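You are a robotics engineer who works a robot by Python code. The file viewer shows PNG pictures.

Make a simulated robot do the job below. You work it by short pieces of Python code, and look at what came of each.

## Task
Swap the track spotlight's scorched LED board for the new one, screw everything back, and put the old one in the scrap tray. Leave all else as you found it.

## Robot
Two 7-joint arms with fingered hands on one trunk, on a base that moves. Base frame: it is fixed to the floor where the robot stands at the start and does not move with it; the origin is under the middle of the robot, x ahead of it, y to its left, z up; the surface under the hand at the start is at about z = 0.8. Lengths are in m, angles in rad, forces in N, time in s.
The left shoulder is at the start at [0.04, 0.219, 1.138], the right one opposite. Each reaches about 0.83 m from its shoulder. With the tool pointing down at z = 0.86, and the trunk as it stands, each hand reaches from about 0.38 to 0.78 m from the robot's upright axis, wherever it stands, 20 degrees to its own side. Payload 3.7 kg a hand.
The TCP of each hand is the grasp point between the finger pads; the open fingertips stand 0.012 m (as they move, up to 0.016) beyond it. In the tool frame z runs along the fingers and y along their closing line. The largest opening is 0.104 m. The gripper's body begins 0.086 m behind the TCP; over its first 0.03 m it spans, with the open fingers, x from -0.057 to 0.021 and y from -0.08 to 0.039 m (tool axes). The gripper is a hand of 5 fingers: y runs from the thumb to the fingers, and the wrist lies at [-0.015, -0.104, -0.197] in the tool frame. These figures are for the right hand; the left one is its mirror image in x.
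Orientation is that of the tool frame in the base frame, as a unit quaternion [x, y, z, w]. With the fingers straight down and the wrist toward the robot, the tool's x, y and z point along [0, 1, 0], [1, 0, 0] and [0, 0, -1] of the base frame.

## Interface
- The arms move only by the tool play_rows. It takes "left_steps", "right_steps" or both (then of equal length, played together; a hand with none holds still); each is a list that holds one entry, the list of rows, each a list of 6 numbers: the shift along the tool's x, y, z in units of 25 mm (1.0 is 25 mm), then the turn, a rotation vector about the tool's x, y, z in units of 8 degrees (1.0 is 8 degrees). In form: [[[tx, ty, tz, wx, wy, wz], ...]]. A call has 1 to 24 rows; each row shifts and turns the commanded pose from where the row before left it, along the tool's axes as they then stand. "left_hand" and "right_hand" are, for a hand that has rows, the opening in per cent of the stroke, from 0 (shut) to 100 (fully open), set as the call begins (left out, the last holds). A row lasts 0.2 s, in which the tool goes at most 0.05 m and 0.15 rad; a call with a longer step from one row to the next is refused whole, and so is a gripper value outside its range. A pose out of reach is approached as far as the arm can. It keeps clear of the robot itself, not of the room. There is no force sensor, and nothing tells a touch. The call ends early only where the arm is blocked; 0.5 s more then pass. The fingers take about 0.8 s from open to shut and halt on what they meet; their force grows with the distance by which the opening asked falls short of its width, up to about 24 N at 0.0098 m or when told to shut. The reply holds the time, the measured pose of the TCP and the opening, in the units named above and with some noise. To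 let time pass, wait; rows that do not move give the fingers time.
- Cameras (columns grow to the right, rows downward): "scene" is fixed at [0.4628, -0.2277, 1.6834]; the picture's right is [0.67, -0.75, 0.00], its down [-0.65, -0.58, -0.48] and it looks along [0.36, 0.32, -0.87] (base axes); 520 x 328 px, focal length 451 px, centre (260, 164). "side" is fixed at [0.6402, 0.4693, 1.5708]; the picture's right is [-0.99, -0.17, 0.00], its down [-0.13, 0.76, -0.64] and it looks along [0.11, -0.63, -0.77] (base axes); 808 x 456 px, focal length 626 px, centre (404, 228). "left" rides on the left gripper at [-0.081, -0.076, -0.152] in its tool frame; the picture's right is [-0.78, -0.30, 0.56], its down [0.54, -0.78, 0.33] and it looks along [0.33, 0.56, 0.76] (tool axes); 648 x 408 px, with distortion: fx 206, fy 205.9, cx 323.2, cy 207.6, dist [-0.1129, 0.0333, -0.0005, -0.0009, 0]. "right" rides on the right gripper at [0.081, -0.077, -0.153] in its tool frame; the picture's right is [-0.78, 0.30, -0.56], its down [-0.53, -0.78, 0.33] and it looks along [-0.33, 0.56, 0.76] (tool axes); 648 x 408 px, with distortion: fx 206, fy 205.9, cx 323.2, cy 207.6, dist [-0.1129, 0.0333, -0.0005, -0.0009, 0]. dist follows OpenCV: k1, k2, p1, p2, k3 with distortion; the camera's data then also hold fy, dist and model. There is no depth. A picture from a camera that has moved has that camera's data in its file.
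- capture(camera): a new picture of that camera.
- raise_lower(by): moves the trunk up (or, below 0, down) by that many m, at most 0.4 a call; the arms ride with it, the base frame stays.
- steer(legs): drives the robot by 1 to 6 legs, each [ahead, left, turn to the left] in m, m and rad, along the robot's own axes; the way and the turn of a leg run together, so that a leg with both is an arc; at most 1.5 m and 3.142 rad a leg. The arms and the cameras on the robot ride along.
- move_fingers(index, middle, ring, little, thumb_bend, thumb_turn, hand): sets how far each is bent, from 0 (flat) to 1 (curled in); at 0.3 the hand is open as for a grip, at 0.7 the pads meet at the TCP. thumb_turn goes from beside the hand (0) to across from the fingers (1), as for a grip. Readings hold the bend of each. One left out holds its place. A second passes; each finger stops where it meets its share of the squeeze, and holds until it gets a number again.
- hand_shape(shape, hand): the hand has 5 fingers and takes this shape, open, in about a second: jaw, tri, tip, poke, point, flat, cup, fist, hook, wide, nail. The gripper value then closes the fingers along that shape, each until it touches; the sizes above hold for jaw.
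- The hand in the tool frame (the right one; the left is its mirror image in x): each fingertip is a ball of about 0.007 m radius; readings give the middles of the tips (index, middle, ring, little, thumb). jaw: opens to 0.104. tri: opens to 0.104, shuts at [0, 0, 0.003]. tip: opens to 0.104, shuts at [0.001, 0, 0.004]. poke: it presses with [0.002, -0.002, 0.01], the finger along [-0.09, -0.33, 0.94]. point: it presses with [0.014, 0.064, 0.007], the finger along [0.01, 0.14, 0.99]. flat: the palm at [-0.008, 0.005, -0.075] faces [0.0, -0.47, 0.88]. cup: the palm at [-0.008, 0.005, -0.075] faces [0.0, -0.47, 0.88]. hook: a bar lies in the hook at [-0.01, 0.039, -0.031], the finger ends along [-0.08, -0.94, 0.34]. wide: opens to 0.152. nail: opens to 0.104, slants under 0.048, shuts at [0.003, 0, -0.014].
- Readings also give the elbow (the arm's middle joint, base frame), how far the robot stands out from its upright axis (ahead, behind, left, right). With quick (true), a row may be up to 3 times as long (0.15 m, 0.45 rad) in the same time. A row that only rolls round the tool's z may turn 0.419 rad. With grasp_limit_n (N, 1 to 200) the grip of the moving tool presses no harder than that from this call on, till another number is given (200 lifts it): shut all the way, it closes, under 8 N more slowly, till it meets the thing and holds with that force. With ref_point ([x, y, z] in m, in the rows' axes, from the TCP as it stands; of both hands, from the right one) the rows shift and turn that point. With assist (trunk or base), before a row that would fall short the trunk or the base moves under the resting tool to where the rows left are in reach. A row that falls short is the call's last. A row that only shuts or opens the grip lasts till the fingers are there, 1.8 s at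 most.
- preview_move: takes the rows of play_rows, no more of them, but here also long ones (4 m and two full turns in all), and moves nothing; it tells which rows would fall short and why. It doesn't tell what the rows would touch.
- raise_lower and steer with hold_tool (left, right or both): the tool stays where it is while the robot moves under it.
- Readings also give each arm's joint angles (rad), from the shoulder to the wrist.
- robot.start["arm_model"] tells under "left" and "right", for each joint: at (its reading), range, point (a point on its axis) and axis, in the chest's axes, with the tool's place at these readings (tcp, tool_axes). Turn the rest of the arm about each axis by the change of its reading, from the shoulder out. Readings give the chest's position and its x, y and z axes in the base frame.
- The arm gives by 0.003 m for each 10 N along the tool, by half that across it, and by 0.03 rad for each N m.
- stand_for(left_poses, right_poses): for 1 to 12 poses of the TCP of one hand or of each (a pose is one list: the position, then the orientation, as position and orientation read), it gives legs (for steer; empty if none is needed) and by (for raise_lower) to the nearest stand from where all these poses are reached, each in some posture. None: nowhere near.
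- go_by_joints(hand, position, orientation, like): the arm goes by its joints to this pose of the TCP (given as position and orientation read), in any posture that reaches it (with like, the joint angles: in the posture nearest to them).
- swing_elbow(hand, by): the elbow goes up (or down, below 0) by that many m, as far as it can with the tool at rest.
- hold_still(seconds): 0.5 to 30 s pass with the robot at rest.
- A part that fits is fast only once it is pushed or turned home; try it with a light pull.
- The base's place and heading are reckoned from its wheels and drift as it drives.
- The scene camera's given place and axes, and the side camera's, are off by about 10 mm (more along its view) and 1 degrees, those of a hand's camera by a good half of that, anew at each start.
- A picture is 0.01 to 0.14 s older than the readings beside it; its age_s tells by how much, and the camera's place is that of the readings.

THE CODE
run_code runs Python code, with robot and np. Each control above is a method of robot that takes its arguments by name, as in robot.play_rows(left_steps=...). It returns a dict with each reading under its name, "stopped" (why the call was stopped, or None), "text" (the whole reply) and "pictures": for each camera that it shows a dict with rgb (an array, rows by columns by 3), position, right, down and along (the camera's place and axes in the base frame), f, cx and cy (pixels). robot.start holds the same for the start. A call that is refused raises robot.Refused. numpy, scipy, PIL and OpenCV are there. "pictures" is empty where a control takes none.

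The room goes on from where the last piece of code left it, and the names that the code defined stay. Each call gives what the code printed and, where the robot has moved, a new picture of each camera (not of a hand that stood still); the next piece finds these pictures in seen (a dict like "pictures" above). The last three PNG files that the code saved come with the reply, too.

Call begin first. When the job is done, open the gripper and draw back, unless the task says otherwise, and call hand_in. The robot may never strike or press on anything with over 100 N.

Request:
begin()

```text
The code runs in /workdir/runs/start0.
time: 0.0
left_position: [0.4694, 0.1826, 1.0849]
left_orientation: [0.706, 0.708, -0.001, 0.0]
left_finger_gap: 0.1035
left_shape: jaw
left_bend: [0.3, 0.3, 0.3, 0.3, 0.3, 0.97]
left_fingertips: [[-0.0063, 0.0579, 0.0031], [0.0122, 0.0589, 0.0037], [0.028, 0.0594, 0.0005], [0.0425, 0.0569, -0.0187], [-0.0002, -0.0584, 0.0025]]
left_joint angles: [1.504, 0.794, -0.958, 2.044, 1.164, -1.827, 1.044]
left_elbow: [0.2747, 0.4316, 1.1329]
right_position: [0.5611, -0.1852, 1.0477]
right_orientation: [0.707, 0.708, -0.001, -0.001]
right_finger_gap: 0.1036
right_shape: jaw
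right_bend: [0.3, 0.3, 0.3, 0.3, 0.3, 0.97]
right_fingertips: [[0.0059, 0.0577, 0.0034], [-0.0113, 0.0598, 0.0039], [-0.0284, 0.0593, 0.0001], [-0.0422, 0.0571, -0.0186], [-0.0001, -0.0587, 0.0018]]
right_joint angles: [1.452, 0.7, -1.044, 1.726, -2.128, 1.628, -2.286]
right_elbow: [0.2917, -0.4108, 1.1173]
trunk travel left (down, up): [-0.375, 0.096]
robot x, y, heading: [0.0001, -0.005, 0.007]
stands out: [0.636, 0.359, 0.509, 0.488]
chest position: [0.0025, -0.0001, 1.1378]
chest axes: [[1.0, 0.0, -0.0024], [0.0, 1.0, -0.0001], [0.0024, 0.0001, 1.0]]
at 0 s; pictures: scene, right, left, side
```

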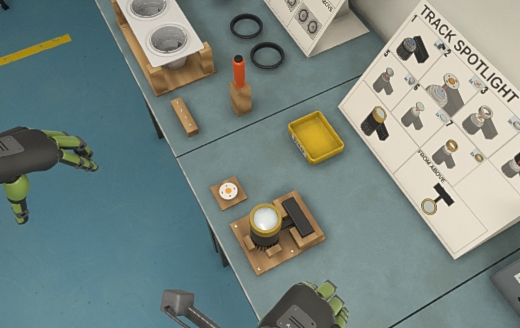

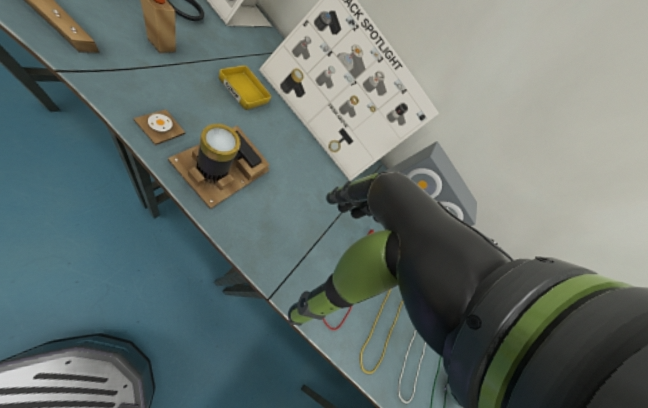

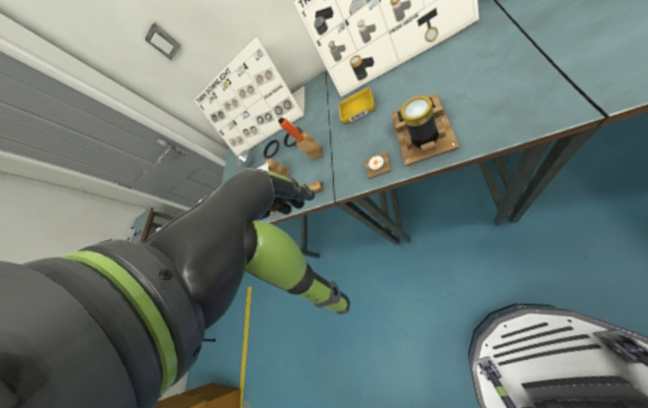

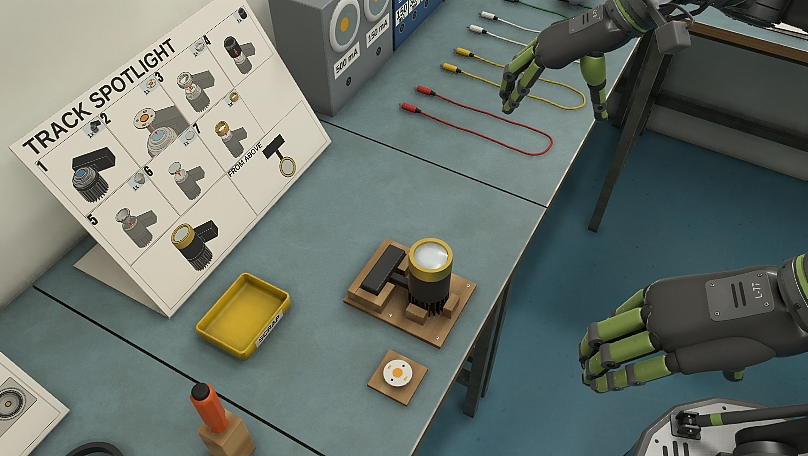

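```python
import numpy as np, cv2
from PIL import Image
print(robot.start.keys())
print(robot.start['arm_model'])
def crop(img, box, s, name):
    im = Image.fromarray(img).crop(box)
    im = im.resize((int(im.width*s), int(im.height*s)), Image.LANCZOS); im.save(name)
P = robot.start['pictures']
for k,v in P.items(): print(k, {a:b for a,b in v.items() if a!='rgb'})
crop(P['side']['rgb'], (0,0,340,330), 4, 'a.png')
crop(P['scene']['rgb'], (330,0,520,270), 5, 'b.png')
crop(P['side']['rgb'], (320,210,500,420), 6, 'c.png')
```

```text
dict_keys(['stopped', 'text', 'time', 'left_position', 'left_orientation', 'left_finger_gap', 'left_shape', 'left_bend', 'left_fingertips', 'left_joint angles', 'left_elbow', 'right_position', 'right_orientation', 'right_finger_gap', 'right_shape', 'right_bend', 'right_fingertips', 'right_joint angles', 'right_elbow', 'trunk travel left (down, up)', 'robot x, y, heading', 'stands out', 'chest position', 'chest axes', 'pictures', 'arm_model'])
{'left': {'at': [1.505, 0.795, -0.95906, 2.04343, 1.16344, -1.82736, 1.04371], 'range': [[-1.15192, 2.96706], [-0.40143, 2.56563], [-2.56563, 2.56563], [0.03491, 2.51327], [-2.86234, 2.86234], [-2.00713, 2.00713], [-3.00197, 3.00197]], 'point': [[0.0373, 0.1505, 0.0007], [0.0373, 0.2191, 0.0007], [0.1038, 0.287, -0.0035], [0.2714, 0.434, -0.0027], [0.3114, 0.3632, 0.048], [0.3579, 0.1969, 0.1471], [0.3911, 0.1968, 0.1033]], 'axis': [[0.0, -1.0, -0.0001], [0.0634, -0.0001, 0.998], [-0.6989, -0.7138, 0.0444], [0.3572, -0.4021, -0.843], [-0.2335, 0.8355, -0.4975], [-0.6889, -0.5032, -0.5217], [-0.6045, 0.0017, 0.7966]], 'slides': [False, False, False, False, False, False, False], 'tcp': [0.463, 0.1815, -0.0498], 'tool_axes': [[0.0009, 1.0, -0.0015], [1.0, -0.0009, 0.0034], [0.0034, -0.0015, -1.0]]}, 'right':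 {'at': [1.45176, 0.6997, -1.04441, 1.72578, -2.12791, 1.62892, -2.2869], 'range': [[-1.15192, 2.96706], [-0.40143, 2.56563], [-2.56563, 2.56563], [0.03491, 2.51327], [-2.86234, 2.86234], [-2.00713, 2.00713], [-3.00197, 3.00197]], 'point': [[0.0373, -0.1507, 0.0007], [0.0373, -0.2192, 0.0007], [0.1096, -0.2805, -0.0078], [0.2905, -0.4103, -0.0189], [0.3531, -0.3504, 0.0222], [0.45, -0.2005, 0.1103], [0.4833, -0.2005, 0.0665]], 'axis': [[0.0, -1.0, -0.0001], [-0.1163, 0.0001, -0.9932], [0.7598, -0.644, -0.089], [-0.2207, -0.3844, 0.8964], [0.4868, 0.753, 0.4428], [-0.6007, 0.6566, -0.4561], [0.6048, 0.0001, -0.7963]], 'slides': [False, False, False, False, False, False, False], 'tcp': [0.5552, -0.1854, -0.0865], 'tool_axes': [[0.0, 1.0, 0.0002], [1.0, 0.0, 0.0038], [0.0038, 0.0002, -1.0]]}}
scene {'position': array([ 0.4628, -0.2277,  1.6834]), 'right': array([ 0.667 , -0.7451,  0.    ]), 'down': array([-0.6518, -0.5835, -0.4845]), 'along': array([ 0.361 ,  0.3231, -0.8748]), 'f': 450.6, 'cx': 260.0, 'cy': 164.0, 'age_s': 0.135}
right {'position': array([ 0.4822, -0.1053,  1.2018]), 'right': array([ 0.2969, -0.7762,  0.5561]), 'down': array([-0.7767, -0.5352, -0.3323]), 'along': array([ 0.5555, -0.3332, -0.7618]), 'f': 206.0, 'cx': 323.2, 'cy': 207.6, 'fy': 205.9, 'dist': array([-0.1129,  0.0333, -0.0005, -0.0009,  0.    ]), 'model': 'radial', 'age_s': 0.115}
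left {'position': array([0.3929, 0.1012, 1.2369]), 'right': array([-0.2975, -0.7767, -0.5552]), 'down': array([-0.7779,  0.5343, -0.3306]), 'along': array([ 0.5534,  0.3336, -0.7632]), 'f': 206.0, 'cx': 323.2, 'cy': 207.6, 'fy': 205.9, 'dist': array([-0.1129,  0.0333, -0.0005, -0.0009,  0.    ]), 'model': 'radial', 'age_s': 0.119}
side {'position': array([0.6402, 0.4693, 1.5708]), 'right': array([-0.9855, -0.1697,  0.    ]), 'down': array([-0.1303,  0.7565, -0.6408]), 'along': array([ 0.1087, -0.6315, -0.7677]), 'f': 626.4, 'cx': 404.0, 'cy': 228.0, 'age_s': 0.111}
at 0 s; pictures: a.png, b.png, c.png
```

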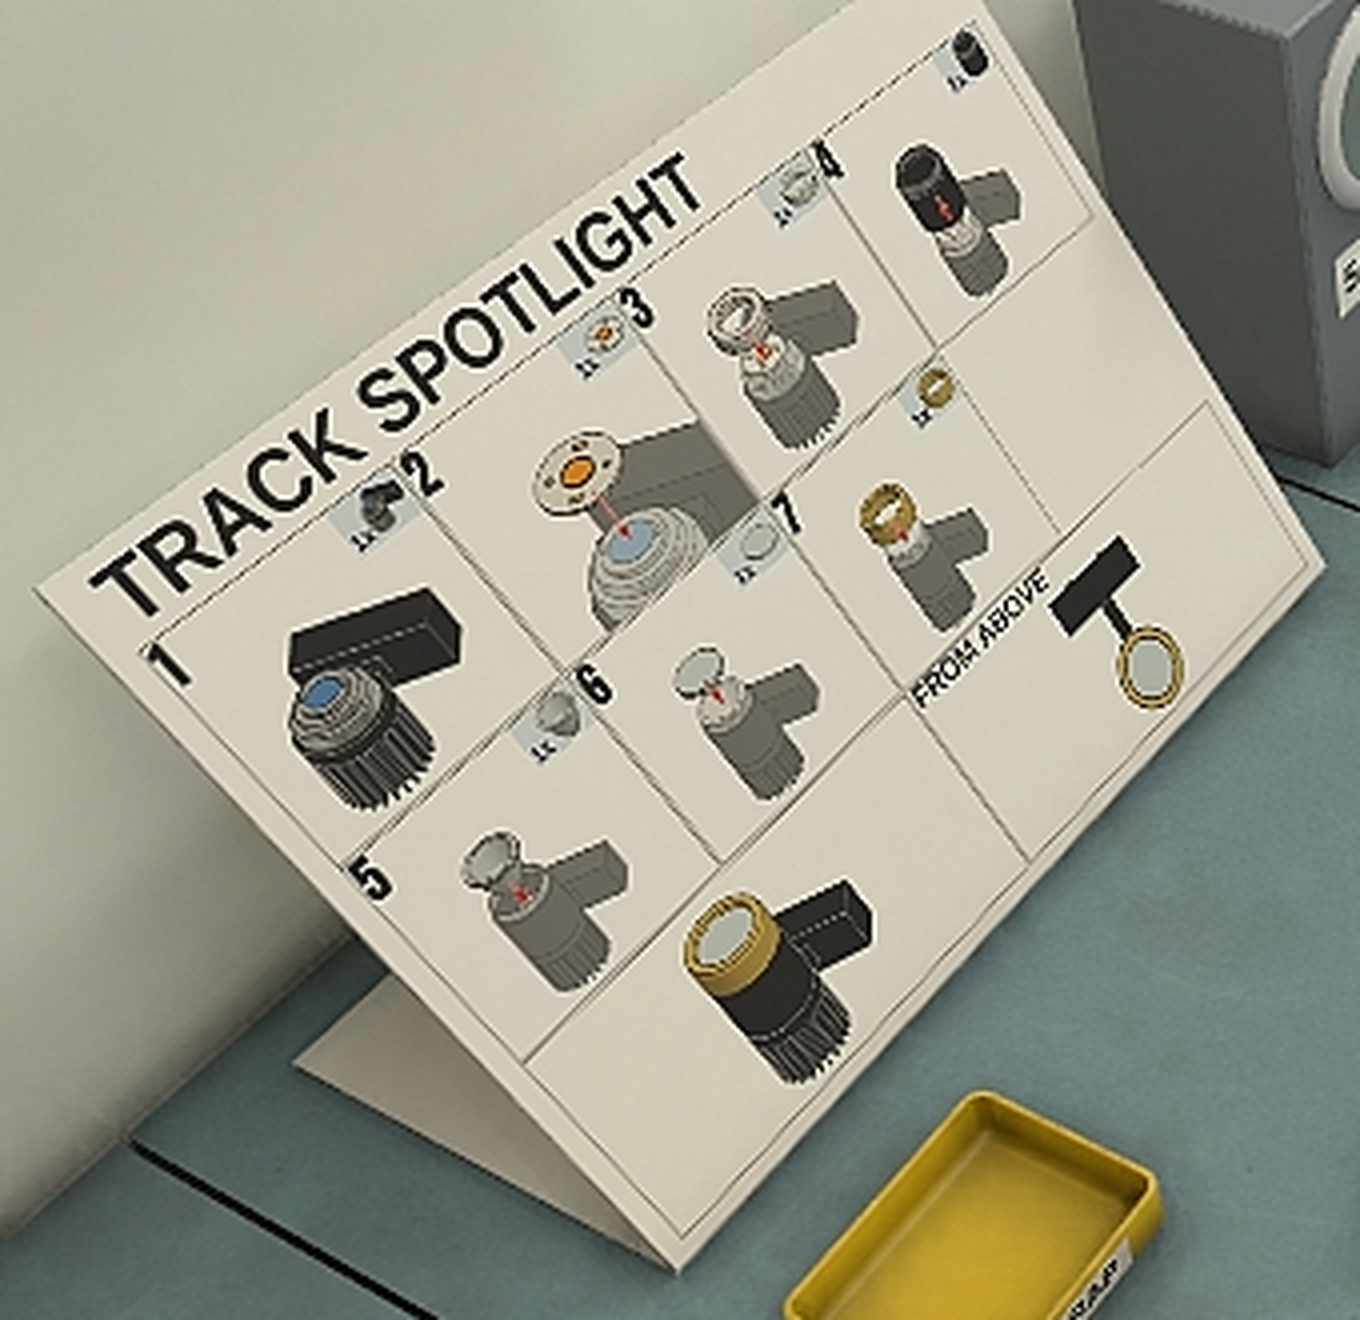

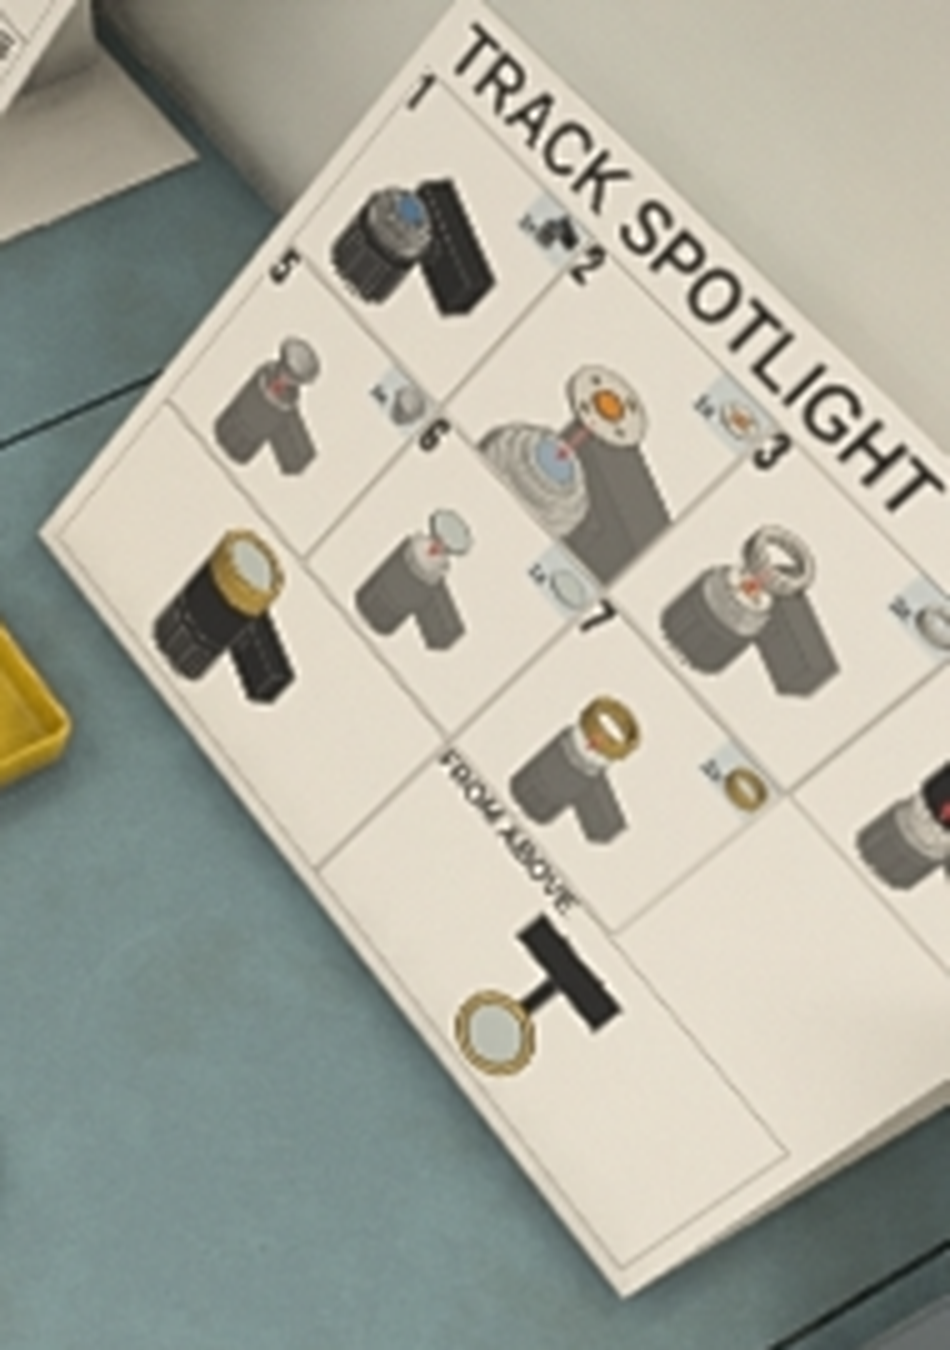

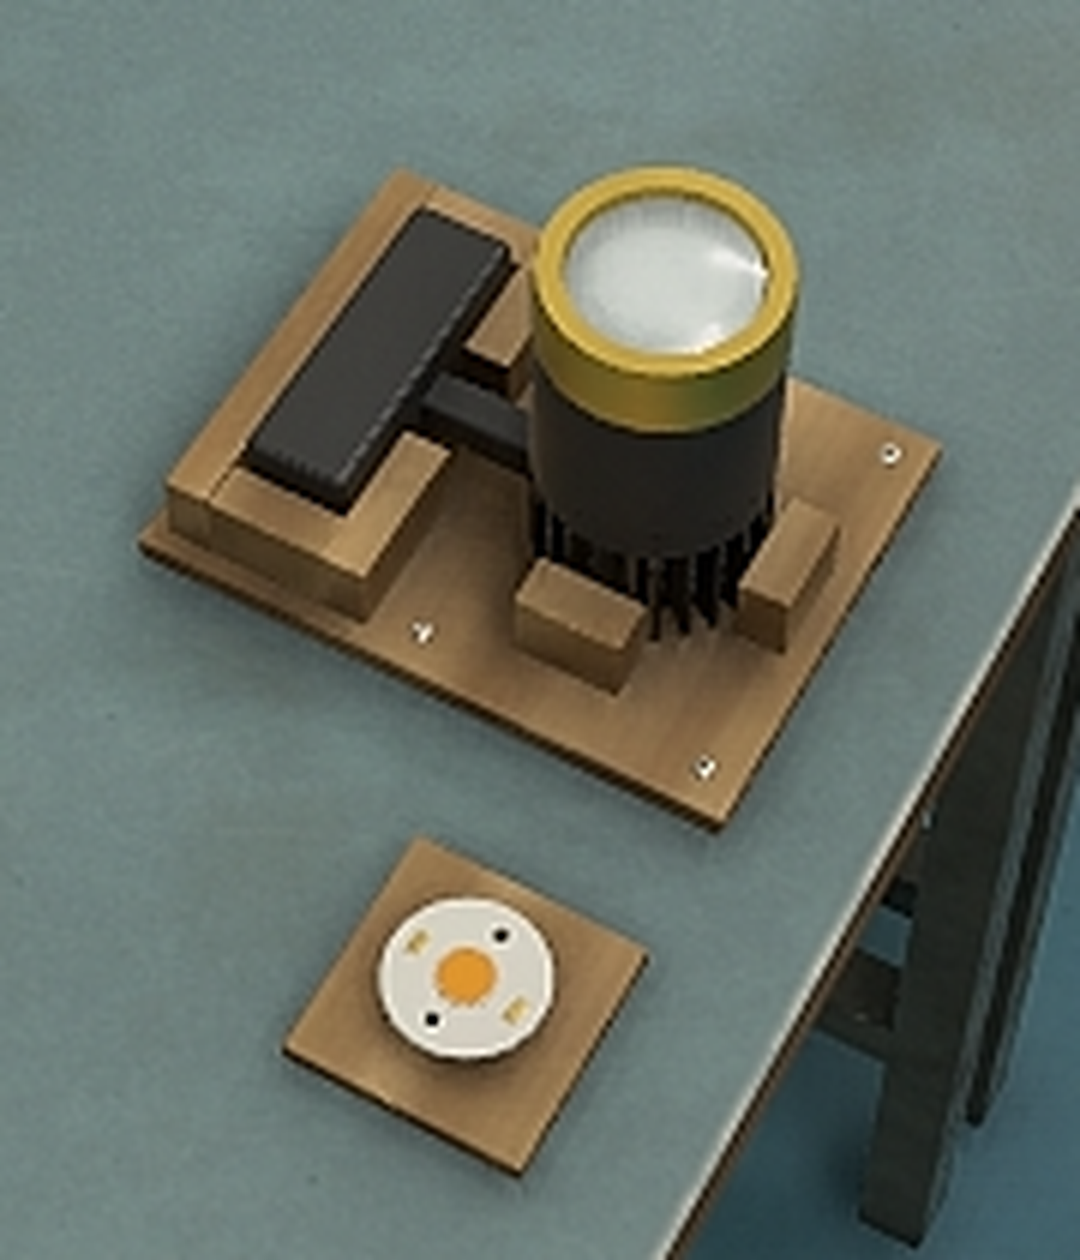

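```python
from scipy.spatial.transform import Rotation as Rot
from scipy.optimize import least_squares
np.set_printoptions(precision=4, suppress=True, linewidth=150)
def ray(c,u,v):
    if 'dist' in c:
        K=np.array([[c['f'],0,c['cx']],[0,c['fy'],c['cy']],[0,0,1]])
        p=cv2.undistortPointsIter(np.array([[[u,v]]],float),K,np.array(c['dist']),None,None,(3,100,1e-10))[0,0]
        x,y=p
    else:
        x=(u-c['cx'])/c['f']; y=(v-c['cy'])/c['f']
    d=c['along']+x*c['right']+y*c['down']
    return np.array(c['position']), d/np.linalg.norm(d)
def proj(c,p):
    p=np.atleast_2d(p)-c['position']
    z=p@c['along']; x=p@c['right']/z; y=p@c['down']/z
    if 'dist' in c:
        k1,k2,p1,p2,k3=c['dist']; r2=x*x+y*y; s=1+k1*r2+k2*r2*r2
        x,y=x*s+2*p1*x*y+p2*(r2+2*x*x), y*s+p1*(r2+2*y*y)+2*p2*x*y
    return np.stack([c['cx']+c['f']*x, c['cy']+c.get('fy',c['f'])*y],1)
def onz(c,u,v,z):
    o,d=ray(c,u,v); return o+d*(z-o[2])/d[2]
def tri(obs):
    A=np.zeros((3,3));b=np.zeros(3); R=[]
    for c,u,v in obs:
        o,d=ray(c,u,v); M=np.eye(3)-np.outer(d,d); A+=M; b+=M@o; R.append((o,M))
    p=np.linalg.solve(A,b)
    return p,[round(float(np.linalg.norm(M@(p-o))),4) for o,M in R]
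S,D,Lc,Rc=P['scene'],P['side'],P['left'],P['right']
print('lens',tri([(S,265,218),(D,431,255),(Lc,417,108),(Rc,220,140)]))
print('lens2',tri([(Lc,417,108),(Rc,220,140)]))
print('new',tri([(S,228.5,190),(D,398,372.5),(Lc,376,162),(Rc,160,122)]))
print('new2',tri([(Lc,376,162),(Rc,160,122)]))
print('tray',tri([(S,316,137),(D,244,316),(Lc,357,106),(Rc,245,87)]))
for u,v in [(320+143/6,210+545/6),(320+720/6,210+822/6),(320+942/6,210+443/6),(320+400/6,210+175/6)]:
    print(onz(D,u,v,0.81))
print('edge',onz(D,545,208,0.8),onz(D,410,455,0.8))
print('sheet',onz(D,170,318,0.8),onz(D,331,142,0.8))
crop(S['rgb'], (190,160,340,290), 7, 'a.png')
crop(Rc['rgb'], (120,90,290,220), 7, 'b.png')
crop(Lc['rgb'], (340,70,480,190), 7, 'c.png')
```

```text
lens (array([ 0.6946, -0.0243,  0.9134]), [0.0077, 0.0075, 0.0092, 0.0066])
lens2 (array([ 0.7043, -0.021 ,  0.8973]), [0.0049, 0.0049])
new (array([0.7176, 0.0997, 0.8196]), [0.0097, 0.0064, 0.0075, 0.0067])
new2 (array([0.7252, 0.1061, 0.8039]), [0.0047, 0.0047])
tray (array([0.9487, 0.0489, 0.8117]), [0.0113, 0.0083, 0.0094, 0.0052])
[ 0.8102 -0.007   0.81  ]
[0.6636 0.0437 0.81  ]
[ 0.6238 -0.0692  0.81  ]
[ 0.7707 -0.1296  0.81  ]
edge [ 0.5278 -0.2464  0.8   ] [0.6803 0.1926 0.8   ]
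sheet [1.0509 0.0574 0.8   ] [ 0.914  -0.3422  0.8   ]
at 0 s; pictures: a.png, b.png, c.png
```

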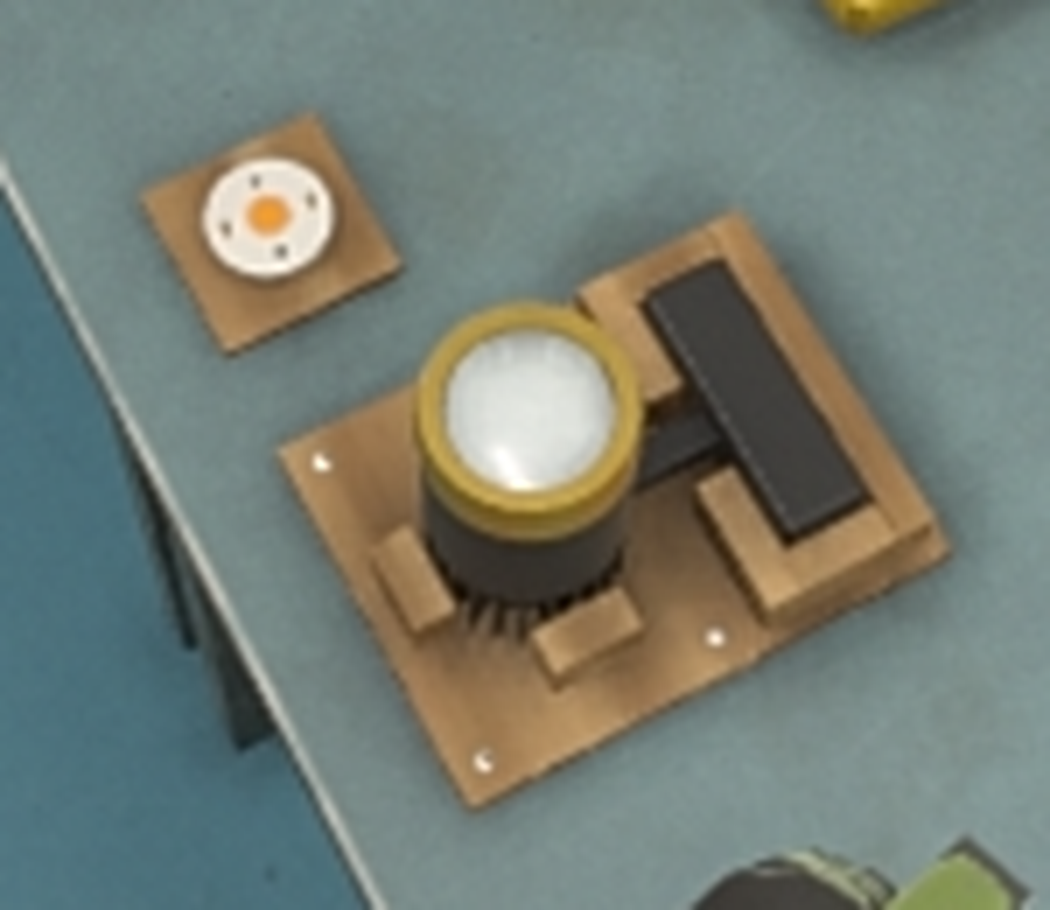

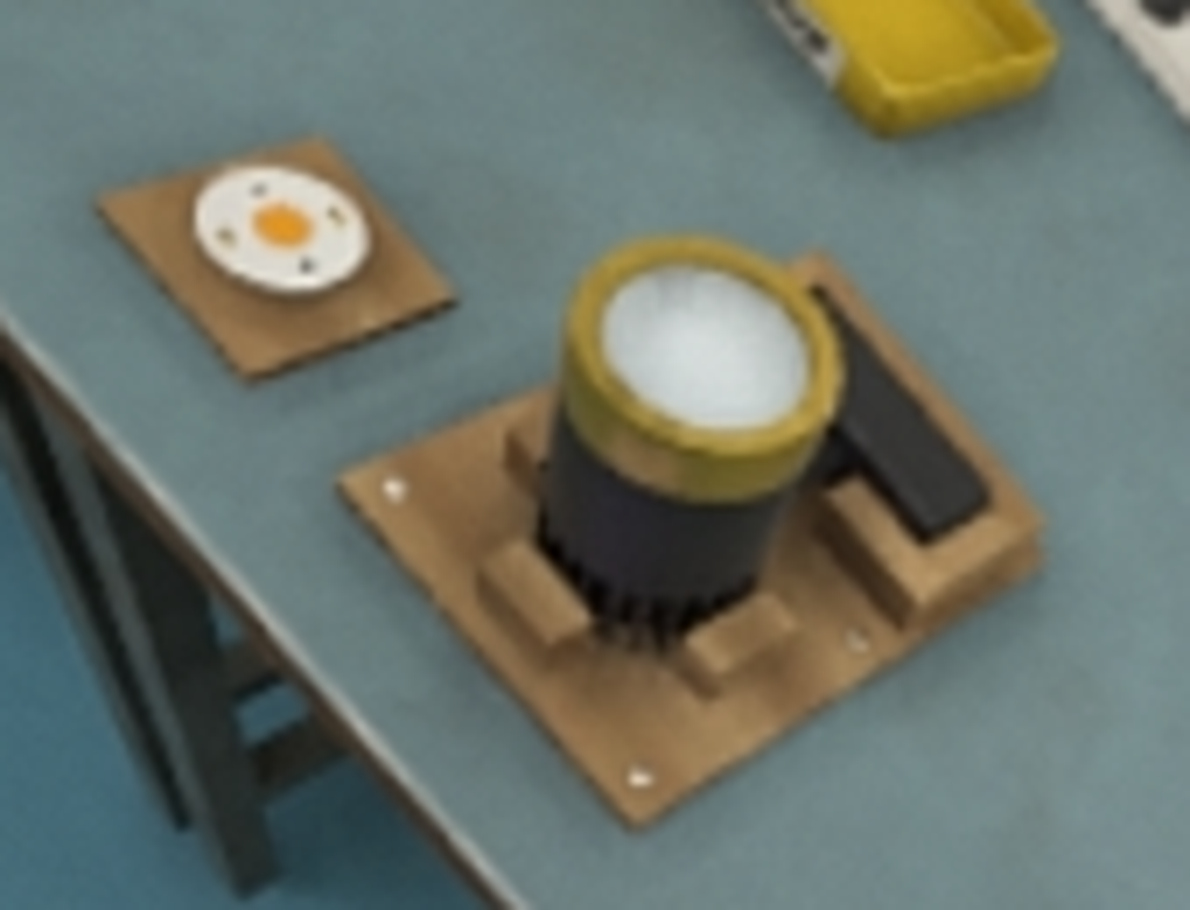

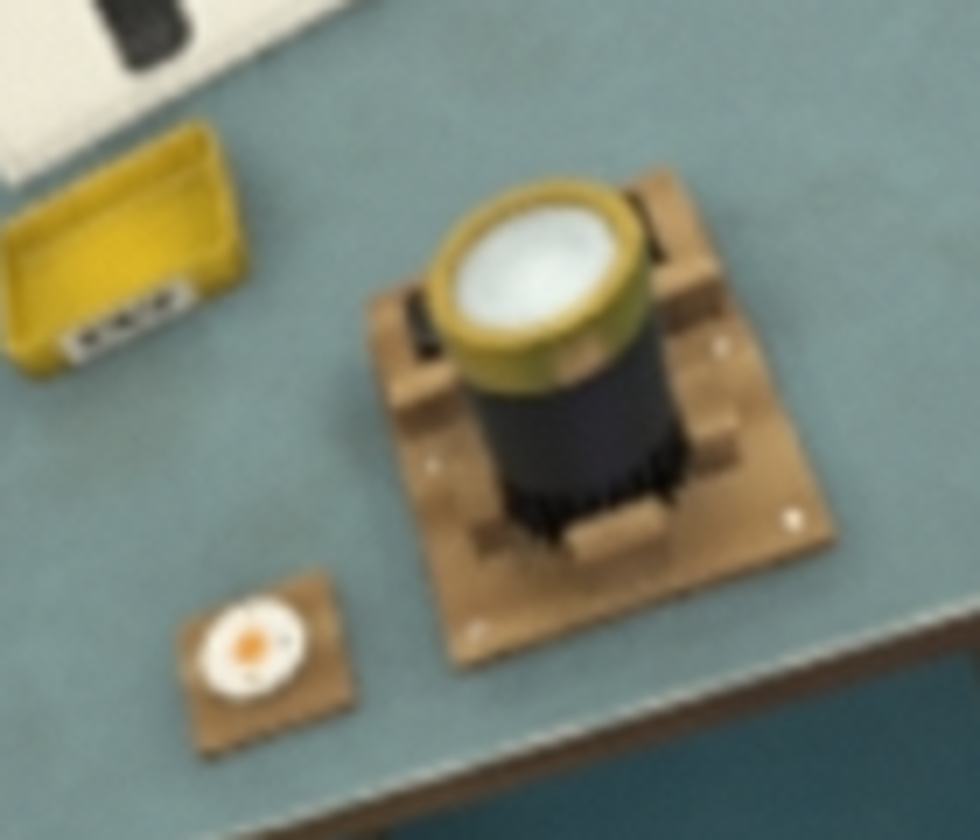

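```python
AM=robot.start['arm_model']
def fk(hand,q):
    m=AM[hand]; R=np.eye(3); t=np.zeros(3); pts=[]; axs=[]
    for i in range(7):
        a=np.array(m['axis'][i]); a/=np.linalg.norm(a); p=np.array(m['point'][i])
        pts.append(R@p+t); axs.append(R@a)
        Ri=Rot.from_rotvec(a*(q[i]-m['at'][i])).as_matrix()
        t=t+R@(p-Ri@p); R=R@Ri
    return R@np.array(m['tcp'])+t, R@np.array(m['tool_axes']).T, np.array(pts), np.array(axs)
def Rdown(yaw):
    R0=np.array([[0,1,0],[1,0,0],[0,0,-1]],float).T
    return Rot.from_euler('z',yaw,degrees=True).as_matrix()@R0
def ik(hand,p,R,q0,it=60):
    rg=np.array(AM[hand]['range']); lo=rg[:,0]+0.05; hi=rg[:,1]-0.05
    q=np.array(q0,float)
    for k in range(it):
        pp,RR,pts,axs=fk(hand,q)
        e=np.r_[p-pp,0.3*Rot.from_matrix(R@RR.T).as_rotvec()]
        if np.linalg.norm(e)<3e-4: return q,True
        J=np.vstack([np.cross(axs,pp-pts).T,0.3*axs.T])
        dq=J.T@np.linalg.solve(J@J.T+1e-4*np.eye(6),e)
        act=((q<=lo+1e-6)&(dq<0))|((q>=hi-1e-6)&(dq>0))
        if act.any():
            J[:,act]=0; dq=J.T@np.linalg.solve(J@J.T+1e-4*np.eye(6),e)
        dq*=min(1,0.3/np.abs(dq).max())
        q=np.clip(q+dq,lo,hi)
    return q,False
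import time
t0=time.time()
for hand,sg in [('right',-1),('left',1)]:
  for x in [0.45,0.52,0.58]:
    for y in [0.0,0.12,0.25]:
        p=np.array([x,sg*y,0.88-1.138]); q0,ok=ik(hand,p,Rdown(0),AM[hand]['at'],200); out=[]
        for s in (-1,1):
            q=q0; a=0
            while abs(a)<300:
                q2,ok=ik(hand,p,Rdown(a+s*10),q,30)
                if not ok: break
                q=q2;a+=s*10
            out.append(a)
        print(hand,x,sg*y,out)
print(time.time()-t0)
print(robot.preview_move(right_steps=[[[0,0,0,0,0,5]]*4])['text'])
print(robot.preview_move(right_steps=[[[0,0,0,0,0,-5]]*4])['text'])
```

```text
right 0.45 -0.0 [-290, 60]
right 0.45 -0.12 [-290, 50]
right 0.45 -0.25 [-300, 30]
right 0.52 -0.0 [-100, 50]
right 0.52 -0.12 [-300, 40]
right 0.52 -0.25 [-300, 30]
right 0.58 -0.0 [-80, 40]
right 0.58 -0.12 [-110, 40]
right 0.58 -0.25 [-130, 20]
left 0.45 0.0 [-220, 110]
left 0.45 0.12 [-230, 90]
left 0.45 0.25 [-210, 110]
left 0.52 0.0 [-150, 100]
left 0.52 0.12 [-190, 130]
left 0.52 0.25 [-180, 140]
left 0.58 0.0 [-110, 80]
left 0.58 0.12 [-120, 110]
left 0.58 0.25 [-110, 130]
2.5797629356384277
right hand would fall short: row 4 (row 4: joint 3, 6 at its end (1 is at the shoulder); short by 0.002 m and 0.559 rad; no clear posture reaches the last pose from here; it does with the base 0.1 m ahead and 0.0 to the left; it does with the tool turned by [0.175, -0.489, 0.0] rad about the base axes; with assist the robot looks for a place from which the rows are in reach)
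right fingertips at the last pose, as now bent (base frame): [[0.507, -0.211, 1.046], [0.5, -0.195, 1.045], [0.494, -0.179, 1.049], [0.491, -0.164, 1.068], [0.614, -0.165, 1.047]]
right hand would fall short: row 1, 2, 3, 4 (row 1: joint 7 at its end (1 is at the shoulder); short by 0.0 m and 0.07 rad; no clear posture reaches the last pose from here; it does with the base 0.1 m ahead and 0.0 to the left; it does with the tool turned by [-0.175, -0.489, 0.0] rad about the base axes; with assist the robot looks for a place from which the rows are in reach)
right fingertips at the last pose, as now bent (base frame): [[0.502, -0.171, 1.046], [0.507, -0.155, 1.045], [0.513, -0.139, 1.049], [0.52, -0.125, 1.068], [0.614, -0.206, 1.047]]
at 0 s; pictures: scene, side
```

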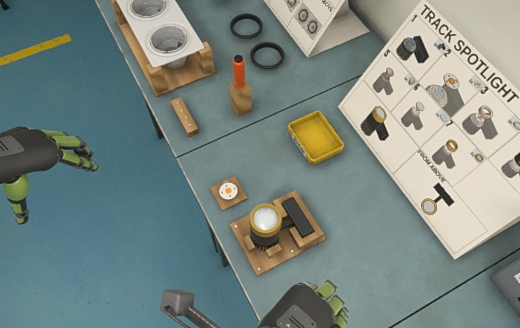

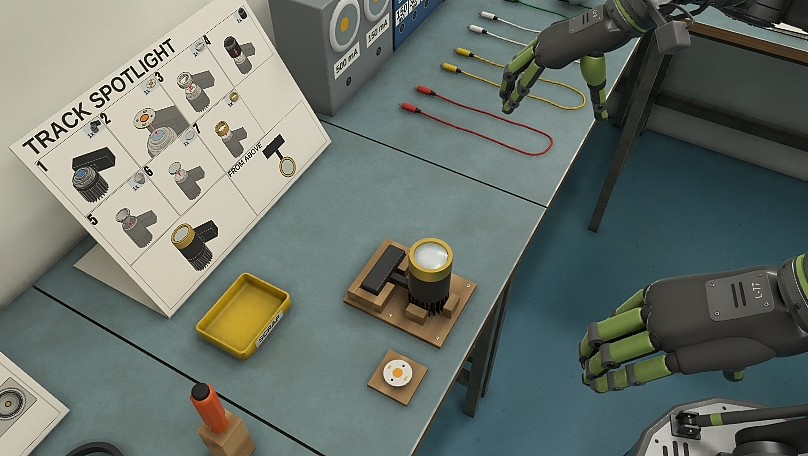

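```python
print('legs R',onz(Rc,157,215,0),onz(Rc,145,208,0),onz(Rc,222,293,0))
print('legs L',onz(Lc,408,240,0),onz(Lc,395,242,0),onz(Lc,500,222,0),onz(Lc,514,218,0),onz(Lc,318,256,0))
print('legs D',onz(D,468,415,0),onz(D,592,231,0))
print('base rim', tri([(Rc,90,335),(Lc,510,306)]), onz(Rc,90,335,0.25),onz(Lc,510,306,0.25),onz(D,700,400,0.25))
print('edge',onz(Rc,55,70,0.8),onz(Rc,268,298,0.8),onz(Lc,333,203,0.8),onz(Lc,608,117,0.8))
crop(Rc['rgb'], (0,0,400,408), 3, 'a.png')
crop(Lc['rgb'], (280,80,648,408), 3, 'b.png')
```

```text
legs R [0.7407 0.1962 0.    ] [0.7425 0.2586 0.    ] [ 0.5488 -0.2738  0.    ]
legs L [0.7494 0.21   0.    ] [0.7768 0.2823 0.    ] [ 0.5998 -0.2278  0.    ] [ 0.5859 -0.2872  0.    ] [0.9563 0.8184 0.    ]
legs D [ 0.5896 -0.2236  0.    ] [ 0.2577 -0.9141  0.    ]
base rim (array([0.316 , 0.0159, 0.4234]), [0.0076, 0.0076]) [0.2878 0.0459 0.25  ] [ 0.2909 -0.0056  0.25  ] [ 0.0905 -0.2361  0.25  ]
edge [0.6976 0.2461 0.8   ] [ 0.5283 -0.2415  0.8   ] [0.7038 0.2602 0.8   ] [ 0.5376 -0.2286  0.8   ]
at 0 s; pictures: a.png, b.png
```

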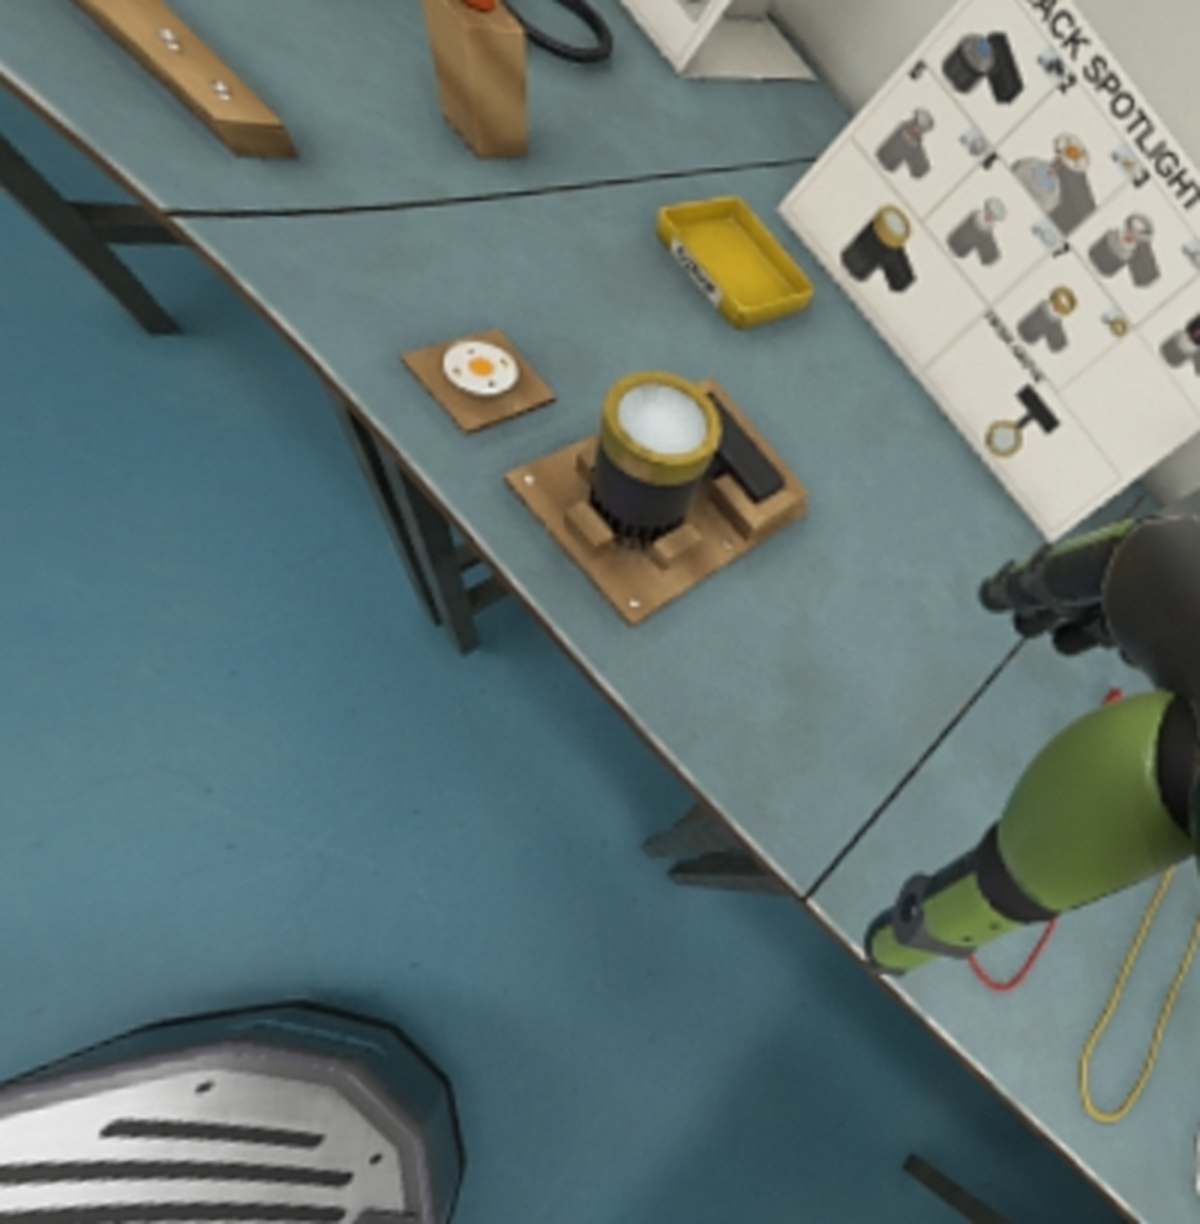

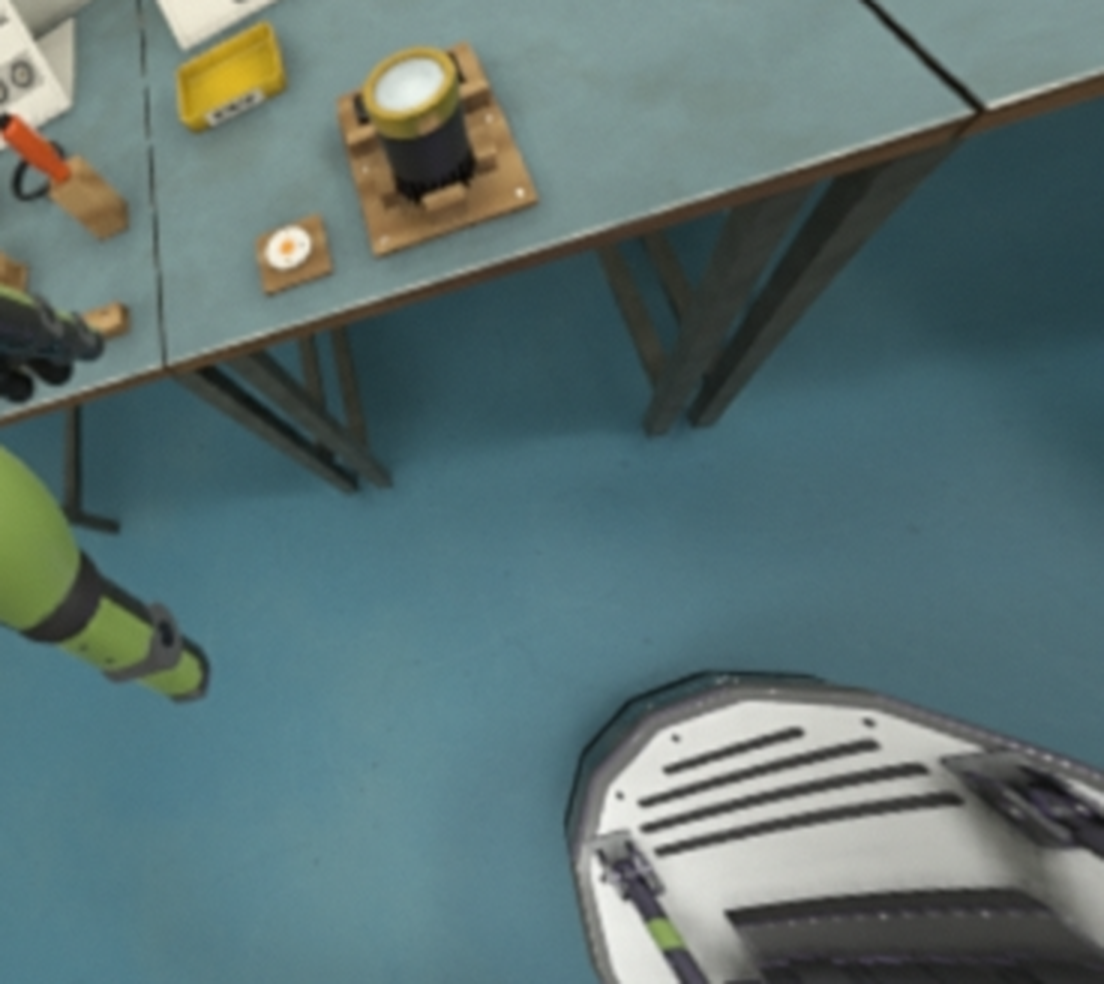

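```python
r=robot.steer(legs=[[0.22,0.10,0.0]])
print(r['text'])
r=robot.hold_still(seconds=1.0)
print(r['text'])
```

```text
time: 2.5
left_position: [0.6833, 0.2804, 1.0843]
left_orientation: [0.706, 0.708, -0.002, -0.001]
left_finger_gap: 0.1035
left_shape: jaw
left_bend: [0.3, 0.3, 0.3, 0.3, 0.3, 0.97]
left_fingertips: [[-0.0063, 0.0579, 0.0031], [0.0122, 0.0589, 0.0037], [0.028, 0.0594, 0.0005], [0.0425, 0.0569, -0.0187], [-0.0002, -0.0584, 0.0025]]
left_joint angles: [1.504, 0.796, -0.958, 2.044, 1.164, -1.827, 1.044]
left_elbow: [0.49, 0.5303, 1.1344]
right_position: [0.7763, -0.0862, 1.0479]
right_orientation: [0.706, 0.708, -0.001, -0.001]
right_finger_gap: 0.1036
right_shape: jaw
right_bend: [0.3, 0.3, 0.3, 0.3, 0.3, 0.97]
right_fingertips: [[0.0059, 0.0577, 0.0034], [-0.0113, 0.0598, 0.0039], [-0.0284, 0.0593, 0.0001], [-0.0422, 0.0571, -0.0186], [-0.0001, -0.0587, 0.0018]]
right_joint angles: [1.452, 0.7, -1.045, 1.726, -2.128, 1.63, -2.286]
right_elbow: [0.5083, -0.3111, 1.1174]
trunk travel left (down, up): [-0.375, 0.096]
robot x, y, heading: [0.2176, 0.0996, -0.002]
stands out: [0.636, 0.359, 0.509, 0.487]
chest position: [0.218, 0.0973, 1.1373]
chest axes: [[1.0, 0.0009, -0.0026], [-0.0009, 1.0, -0.0001], [0.0026, 0.0001, 1.0]]
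time: 3.5
left_position: [0.6833, 0.2804, 1.0846]
left_orientation: [0.706, 0.708, -0.001, 0.0]
left_finger_gap: 0.1035
left_shape: jaw
left_bend: [0.3, 0.3, 0.3, 0.3, 0.3, 0.97]
left_fingertips: [[-0.0063, 0.0579, 0.0031], [0.0122, 0.0589, 0.0037], [0.028, 0.0594, 0.0005], [0.0425, 0.0569, -0.0187], [-0.0002, -0.0584, 0.0025]]
left_joint angles: [1.504, 0.796, -0.958, 2.044, 1.164, -1.827, 1.044]
left_elbow: [0.49, 0.5303, 1.1344]
right_position: [0.7762, -0.0864, 1.048]
right_orientation: [0.706, 0.708, -0.001, -0.001]
right_finger_gap: 0.1036
right_shape: jaw
right_bend: [0.3, 0.3, 0.3, 0.3, 0.3, 0.97]
right_fingertips: [[0.0059, 0.0577, 0.0034], [-0.0113, 0.0598, 0.0039], [-0.0284, 0.0593, 0.0001], [-0.0422, 0.0571, -0.0186], [-0.0001, -0.0587, 0.0018]]
right_joint angles: [1.452, 0.7, -1.045, 1.724, -2.128, 1.63, -2.288]
right_elbow: [0.5083, -0.3111, 1.1174]
trunk travel left (down, up): [-0.375, 0.096]
robot x, y, heading: [0.2175, 0.0995, -0.003]
stands out: [0.636, 0.359, 0.509, 0.487]
chest position: [0.2177, 0.0972, 1.1373]
chest axes: [[1.0, 0.0009, -0.0024], [-0.0009, 1.0, -0.0001], [0.0024, 0.0001, 1.0]]
at 3 s; pictures: scene, right, left, side
```

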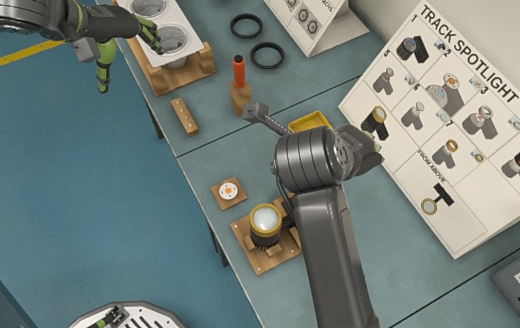

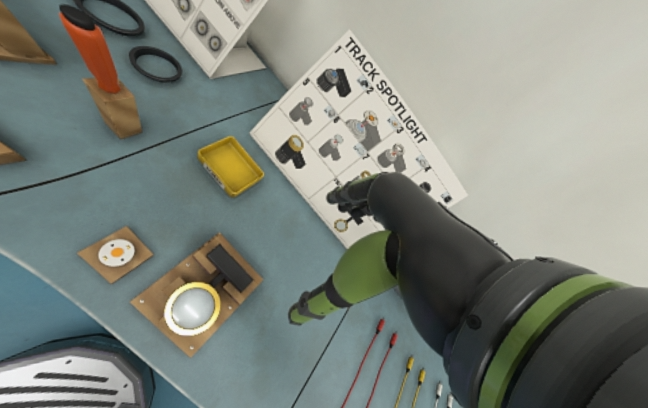

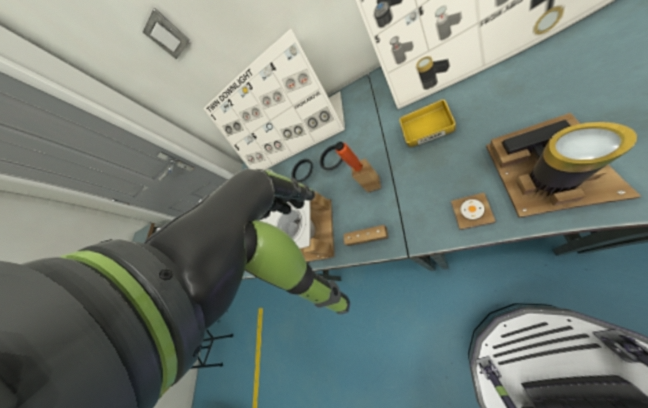

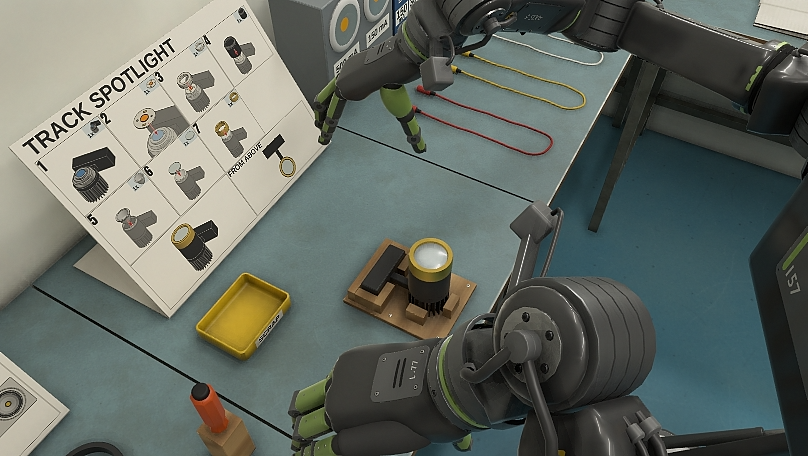

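```python
last=r
CMD={}
def pose(r,h): return np.array(r[h+'_position']), Rot.from_quat(r[h+'_orientation']).as_matrix()
def sync(h,r=None):
    CMD[h]=pose(r or last,h)
sync('left');sync('right')
def yaw_of(R): return np.degrees(np.arctan2(R[1,1],R[0,1]))
def rows_for(p0,R0,way):
    rows=[]
    for p,R in way:
        t=R0.T@(p-p0)/0.025; w=Rot.from_matrix(R0.T@R).as_rotvec()/np.radians(8)
        rows.append([float(x) for x in np.r_[t,w]]); p0,R0=p,R
    return rows
def line(p0,R0,p,R,step=0.03,astep=0.12,n=None):
    p=np.array(p,float); w=Rot.from_matrix(R0.T@R).as_rotvec()
    n=n or max(1,int(np.ceil(max(np.linalg.norm(p-p0)/step,np.linalg.norm(w)/astep))))
    return [(p0+(p-p0)*k/n, R0@Rot.from_rotvec(w*k/n).as_matrix()) for k in range(1,n+1)]
def brief(h,r=None):
    r=r or last; p,R=pose(r,h); pc,Rc_=CMD[h]
    e=Rot.from_matrix(R@Rc_.T).as_rotvec()
    print(f"{h[0]} t={r['time']} p={p} yaw={yaw_of(R):.1f} err_mm={np.round((p-pc)*1000,1)} err_deg={np.round(np.degrees(e),1)} gap={r[h+'_finger_gap']} stop={r['stopped']}")
def play(h,way,grip=None,quiet=False,**kw):
    global last
    for i in range(0,len(way),24):
        w=way[i:i+24]; rows=rows_for(*CMD[h],w)
        a={h+'_steps':[rows]}; a.update(kw)
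        if grip is not None and i==0: a[h+'_hand']=grip
        last=robot.play_rows(**a)
        CMD[h]=w[-1]
        if last['stopped'] or 'short' in last['text']:
            print('!!',last['text'][:600]); brief(h); sync(h); return False
    if not quiet: brief(h)
    return True
def move(h,p=None,R=None,step=0.03,astep=0.12,n=None,**kw):
    p0,R0=CMD[h]
    if p is None: p=p0
    if R is None: R=R0
    if np.isscalar(R): R=Rdown(R)
    return play(h,line(p0,R0,p,R,step,astep,n),**kw)
move('right',[0.68,-0.22,1.12],0)
print(last.keys(), last['pictures'].keys())
q=last['right_joint angles']; print(q)
like=list(q[:4])+[q[4]+np.pi,-q[5],q[6]+np.pi]
try:
    last=robot.go_by_joints(hand='right',position=[0.68,-0.22,1.12],orientation=list(Rot.from_matrix(Rdown(0)).as_quat()),like=like)
    print(last['text']); brief('right')
except robot.Refused as e: print('refused',e)
```

```text
r t=5.6 p=[ 0.6789 -0.2206  1.1181] yaw=0.1 err_mm=[-1.1 -0.6 -1.9] err_deg=[-0.   0.2  0.1] gap=0.1039 stop=None
dict_keys(['stopped', 'text', 'time', 'left_position', 'left_orientation', 'left_finger_gap', 'left_shape', 'left_bend', 'left_fingertips', 'left_joint angles', 'left_elbow', 'right_position', 'right_orientation', 'right_finger_gap', 'right_shape', 'right_bend', 'right_fingertips', 'right_joint angles', 'right_elbow', "right joints allow a turn about the tool's z of", 'trunk travel left (down, up)', 'robot x, y, heading', 'stands out', 'chest position', 'chest axes', 'pictures']) dict_keys([])
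[1.504, 1.127, -0.848, 1.93, -1.819, 1.724, -2.466]
time: 12.1
left_position: [0.6833, 0.2795, 1.0852]
left_orientation: [0.706, 0.708, -0.001, 0.0]
left_finger_gap: 0.1035
left_shape: jaw
left_bend: [0.3, 0.3, 0.3, 0.3, 0.3, 0.97]
left_fingertips: [[-0.0063, 0.0579, 0.0031], [0.0122, 0.0589, 0.0037], [0.028, 0.0594, 0.0005], [0.0425, 0.0569, -0.0187], [-0.0002, -0.0584, 0.0025]]
left_joint angles: [1.489, 0.794, -0.951, 2.047, 1.154, -1.827, 1.042]
left_elbow: [0.4899, 0.532, 1.1338]
right_position: [0.6803, -0.2207, 1.12]
right_orientation: [0.707, 0.707, 0.001, -0.001]
right_finger_gap: 0.1039
right_shape: jaw
right_bend: [0.3, 0.3, 0.3, 0.3, 0.3, 0.97]
right_fingertips: [[0.0059, 0.0577, 0.0034], [-0.0113, 0.0598, 0.0039], [-0.0274, 0.0599, -0.0001], [-0.0422, 0.0571, -0.0186], [-0.0001, -0.0587, 0.0018]]
right_joint angles: [1.515, 1.134, -0.869, 1.929, 1.328, -1.707, 0.679]
right_elbow: [0.4068, -0.4035, 1.1443]
trunk travel left (down, up): [-0.375, 0.096]
robot x, y, heading: [0.2175, 0.0995, -0.003]
stands out: [0.544, 0.357, 0.508, 0.576]
chest position: [0.2179, 0.0969, 1.1426]
chest axes: [[1.0, 0.0009, -0.0018], [-0.0009, 1.0, 0.0006], [0.0018, -0.0006, 1.0]]
r t=12.1 p=[ 0.6803 -0.2207  1.12  ] yaw=0.0 err_mm=[ 0.3 -0.7  0. ] err_deg=[0.2 0.  0. ] gap=0.1039 stop=None
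at 12 s; pictures: scene, right, side
```

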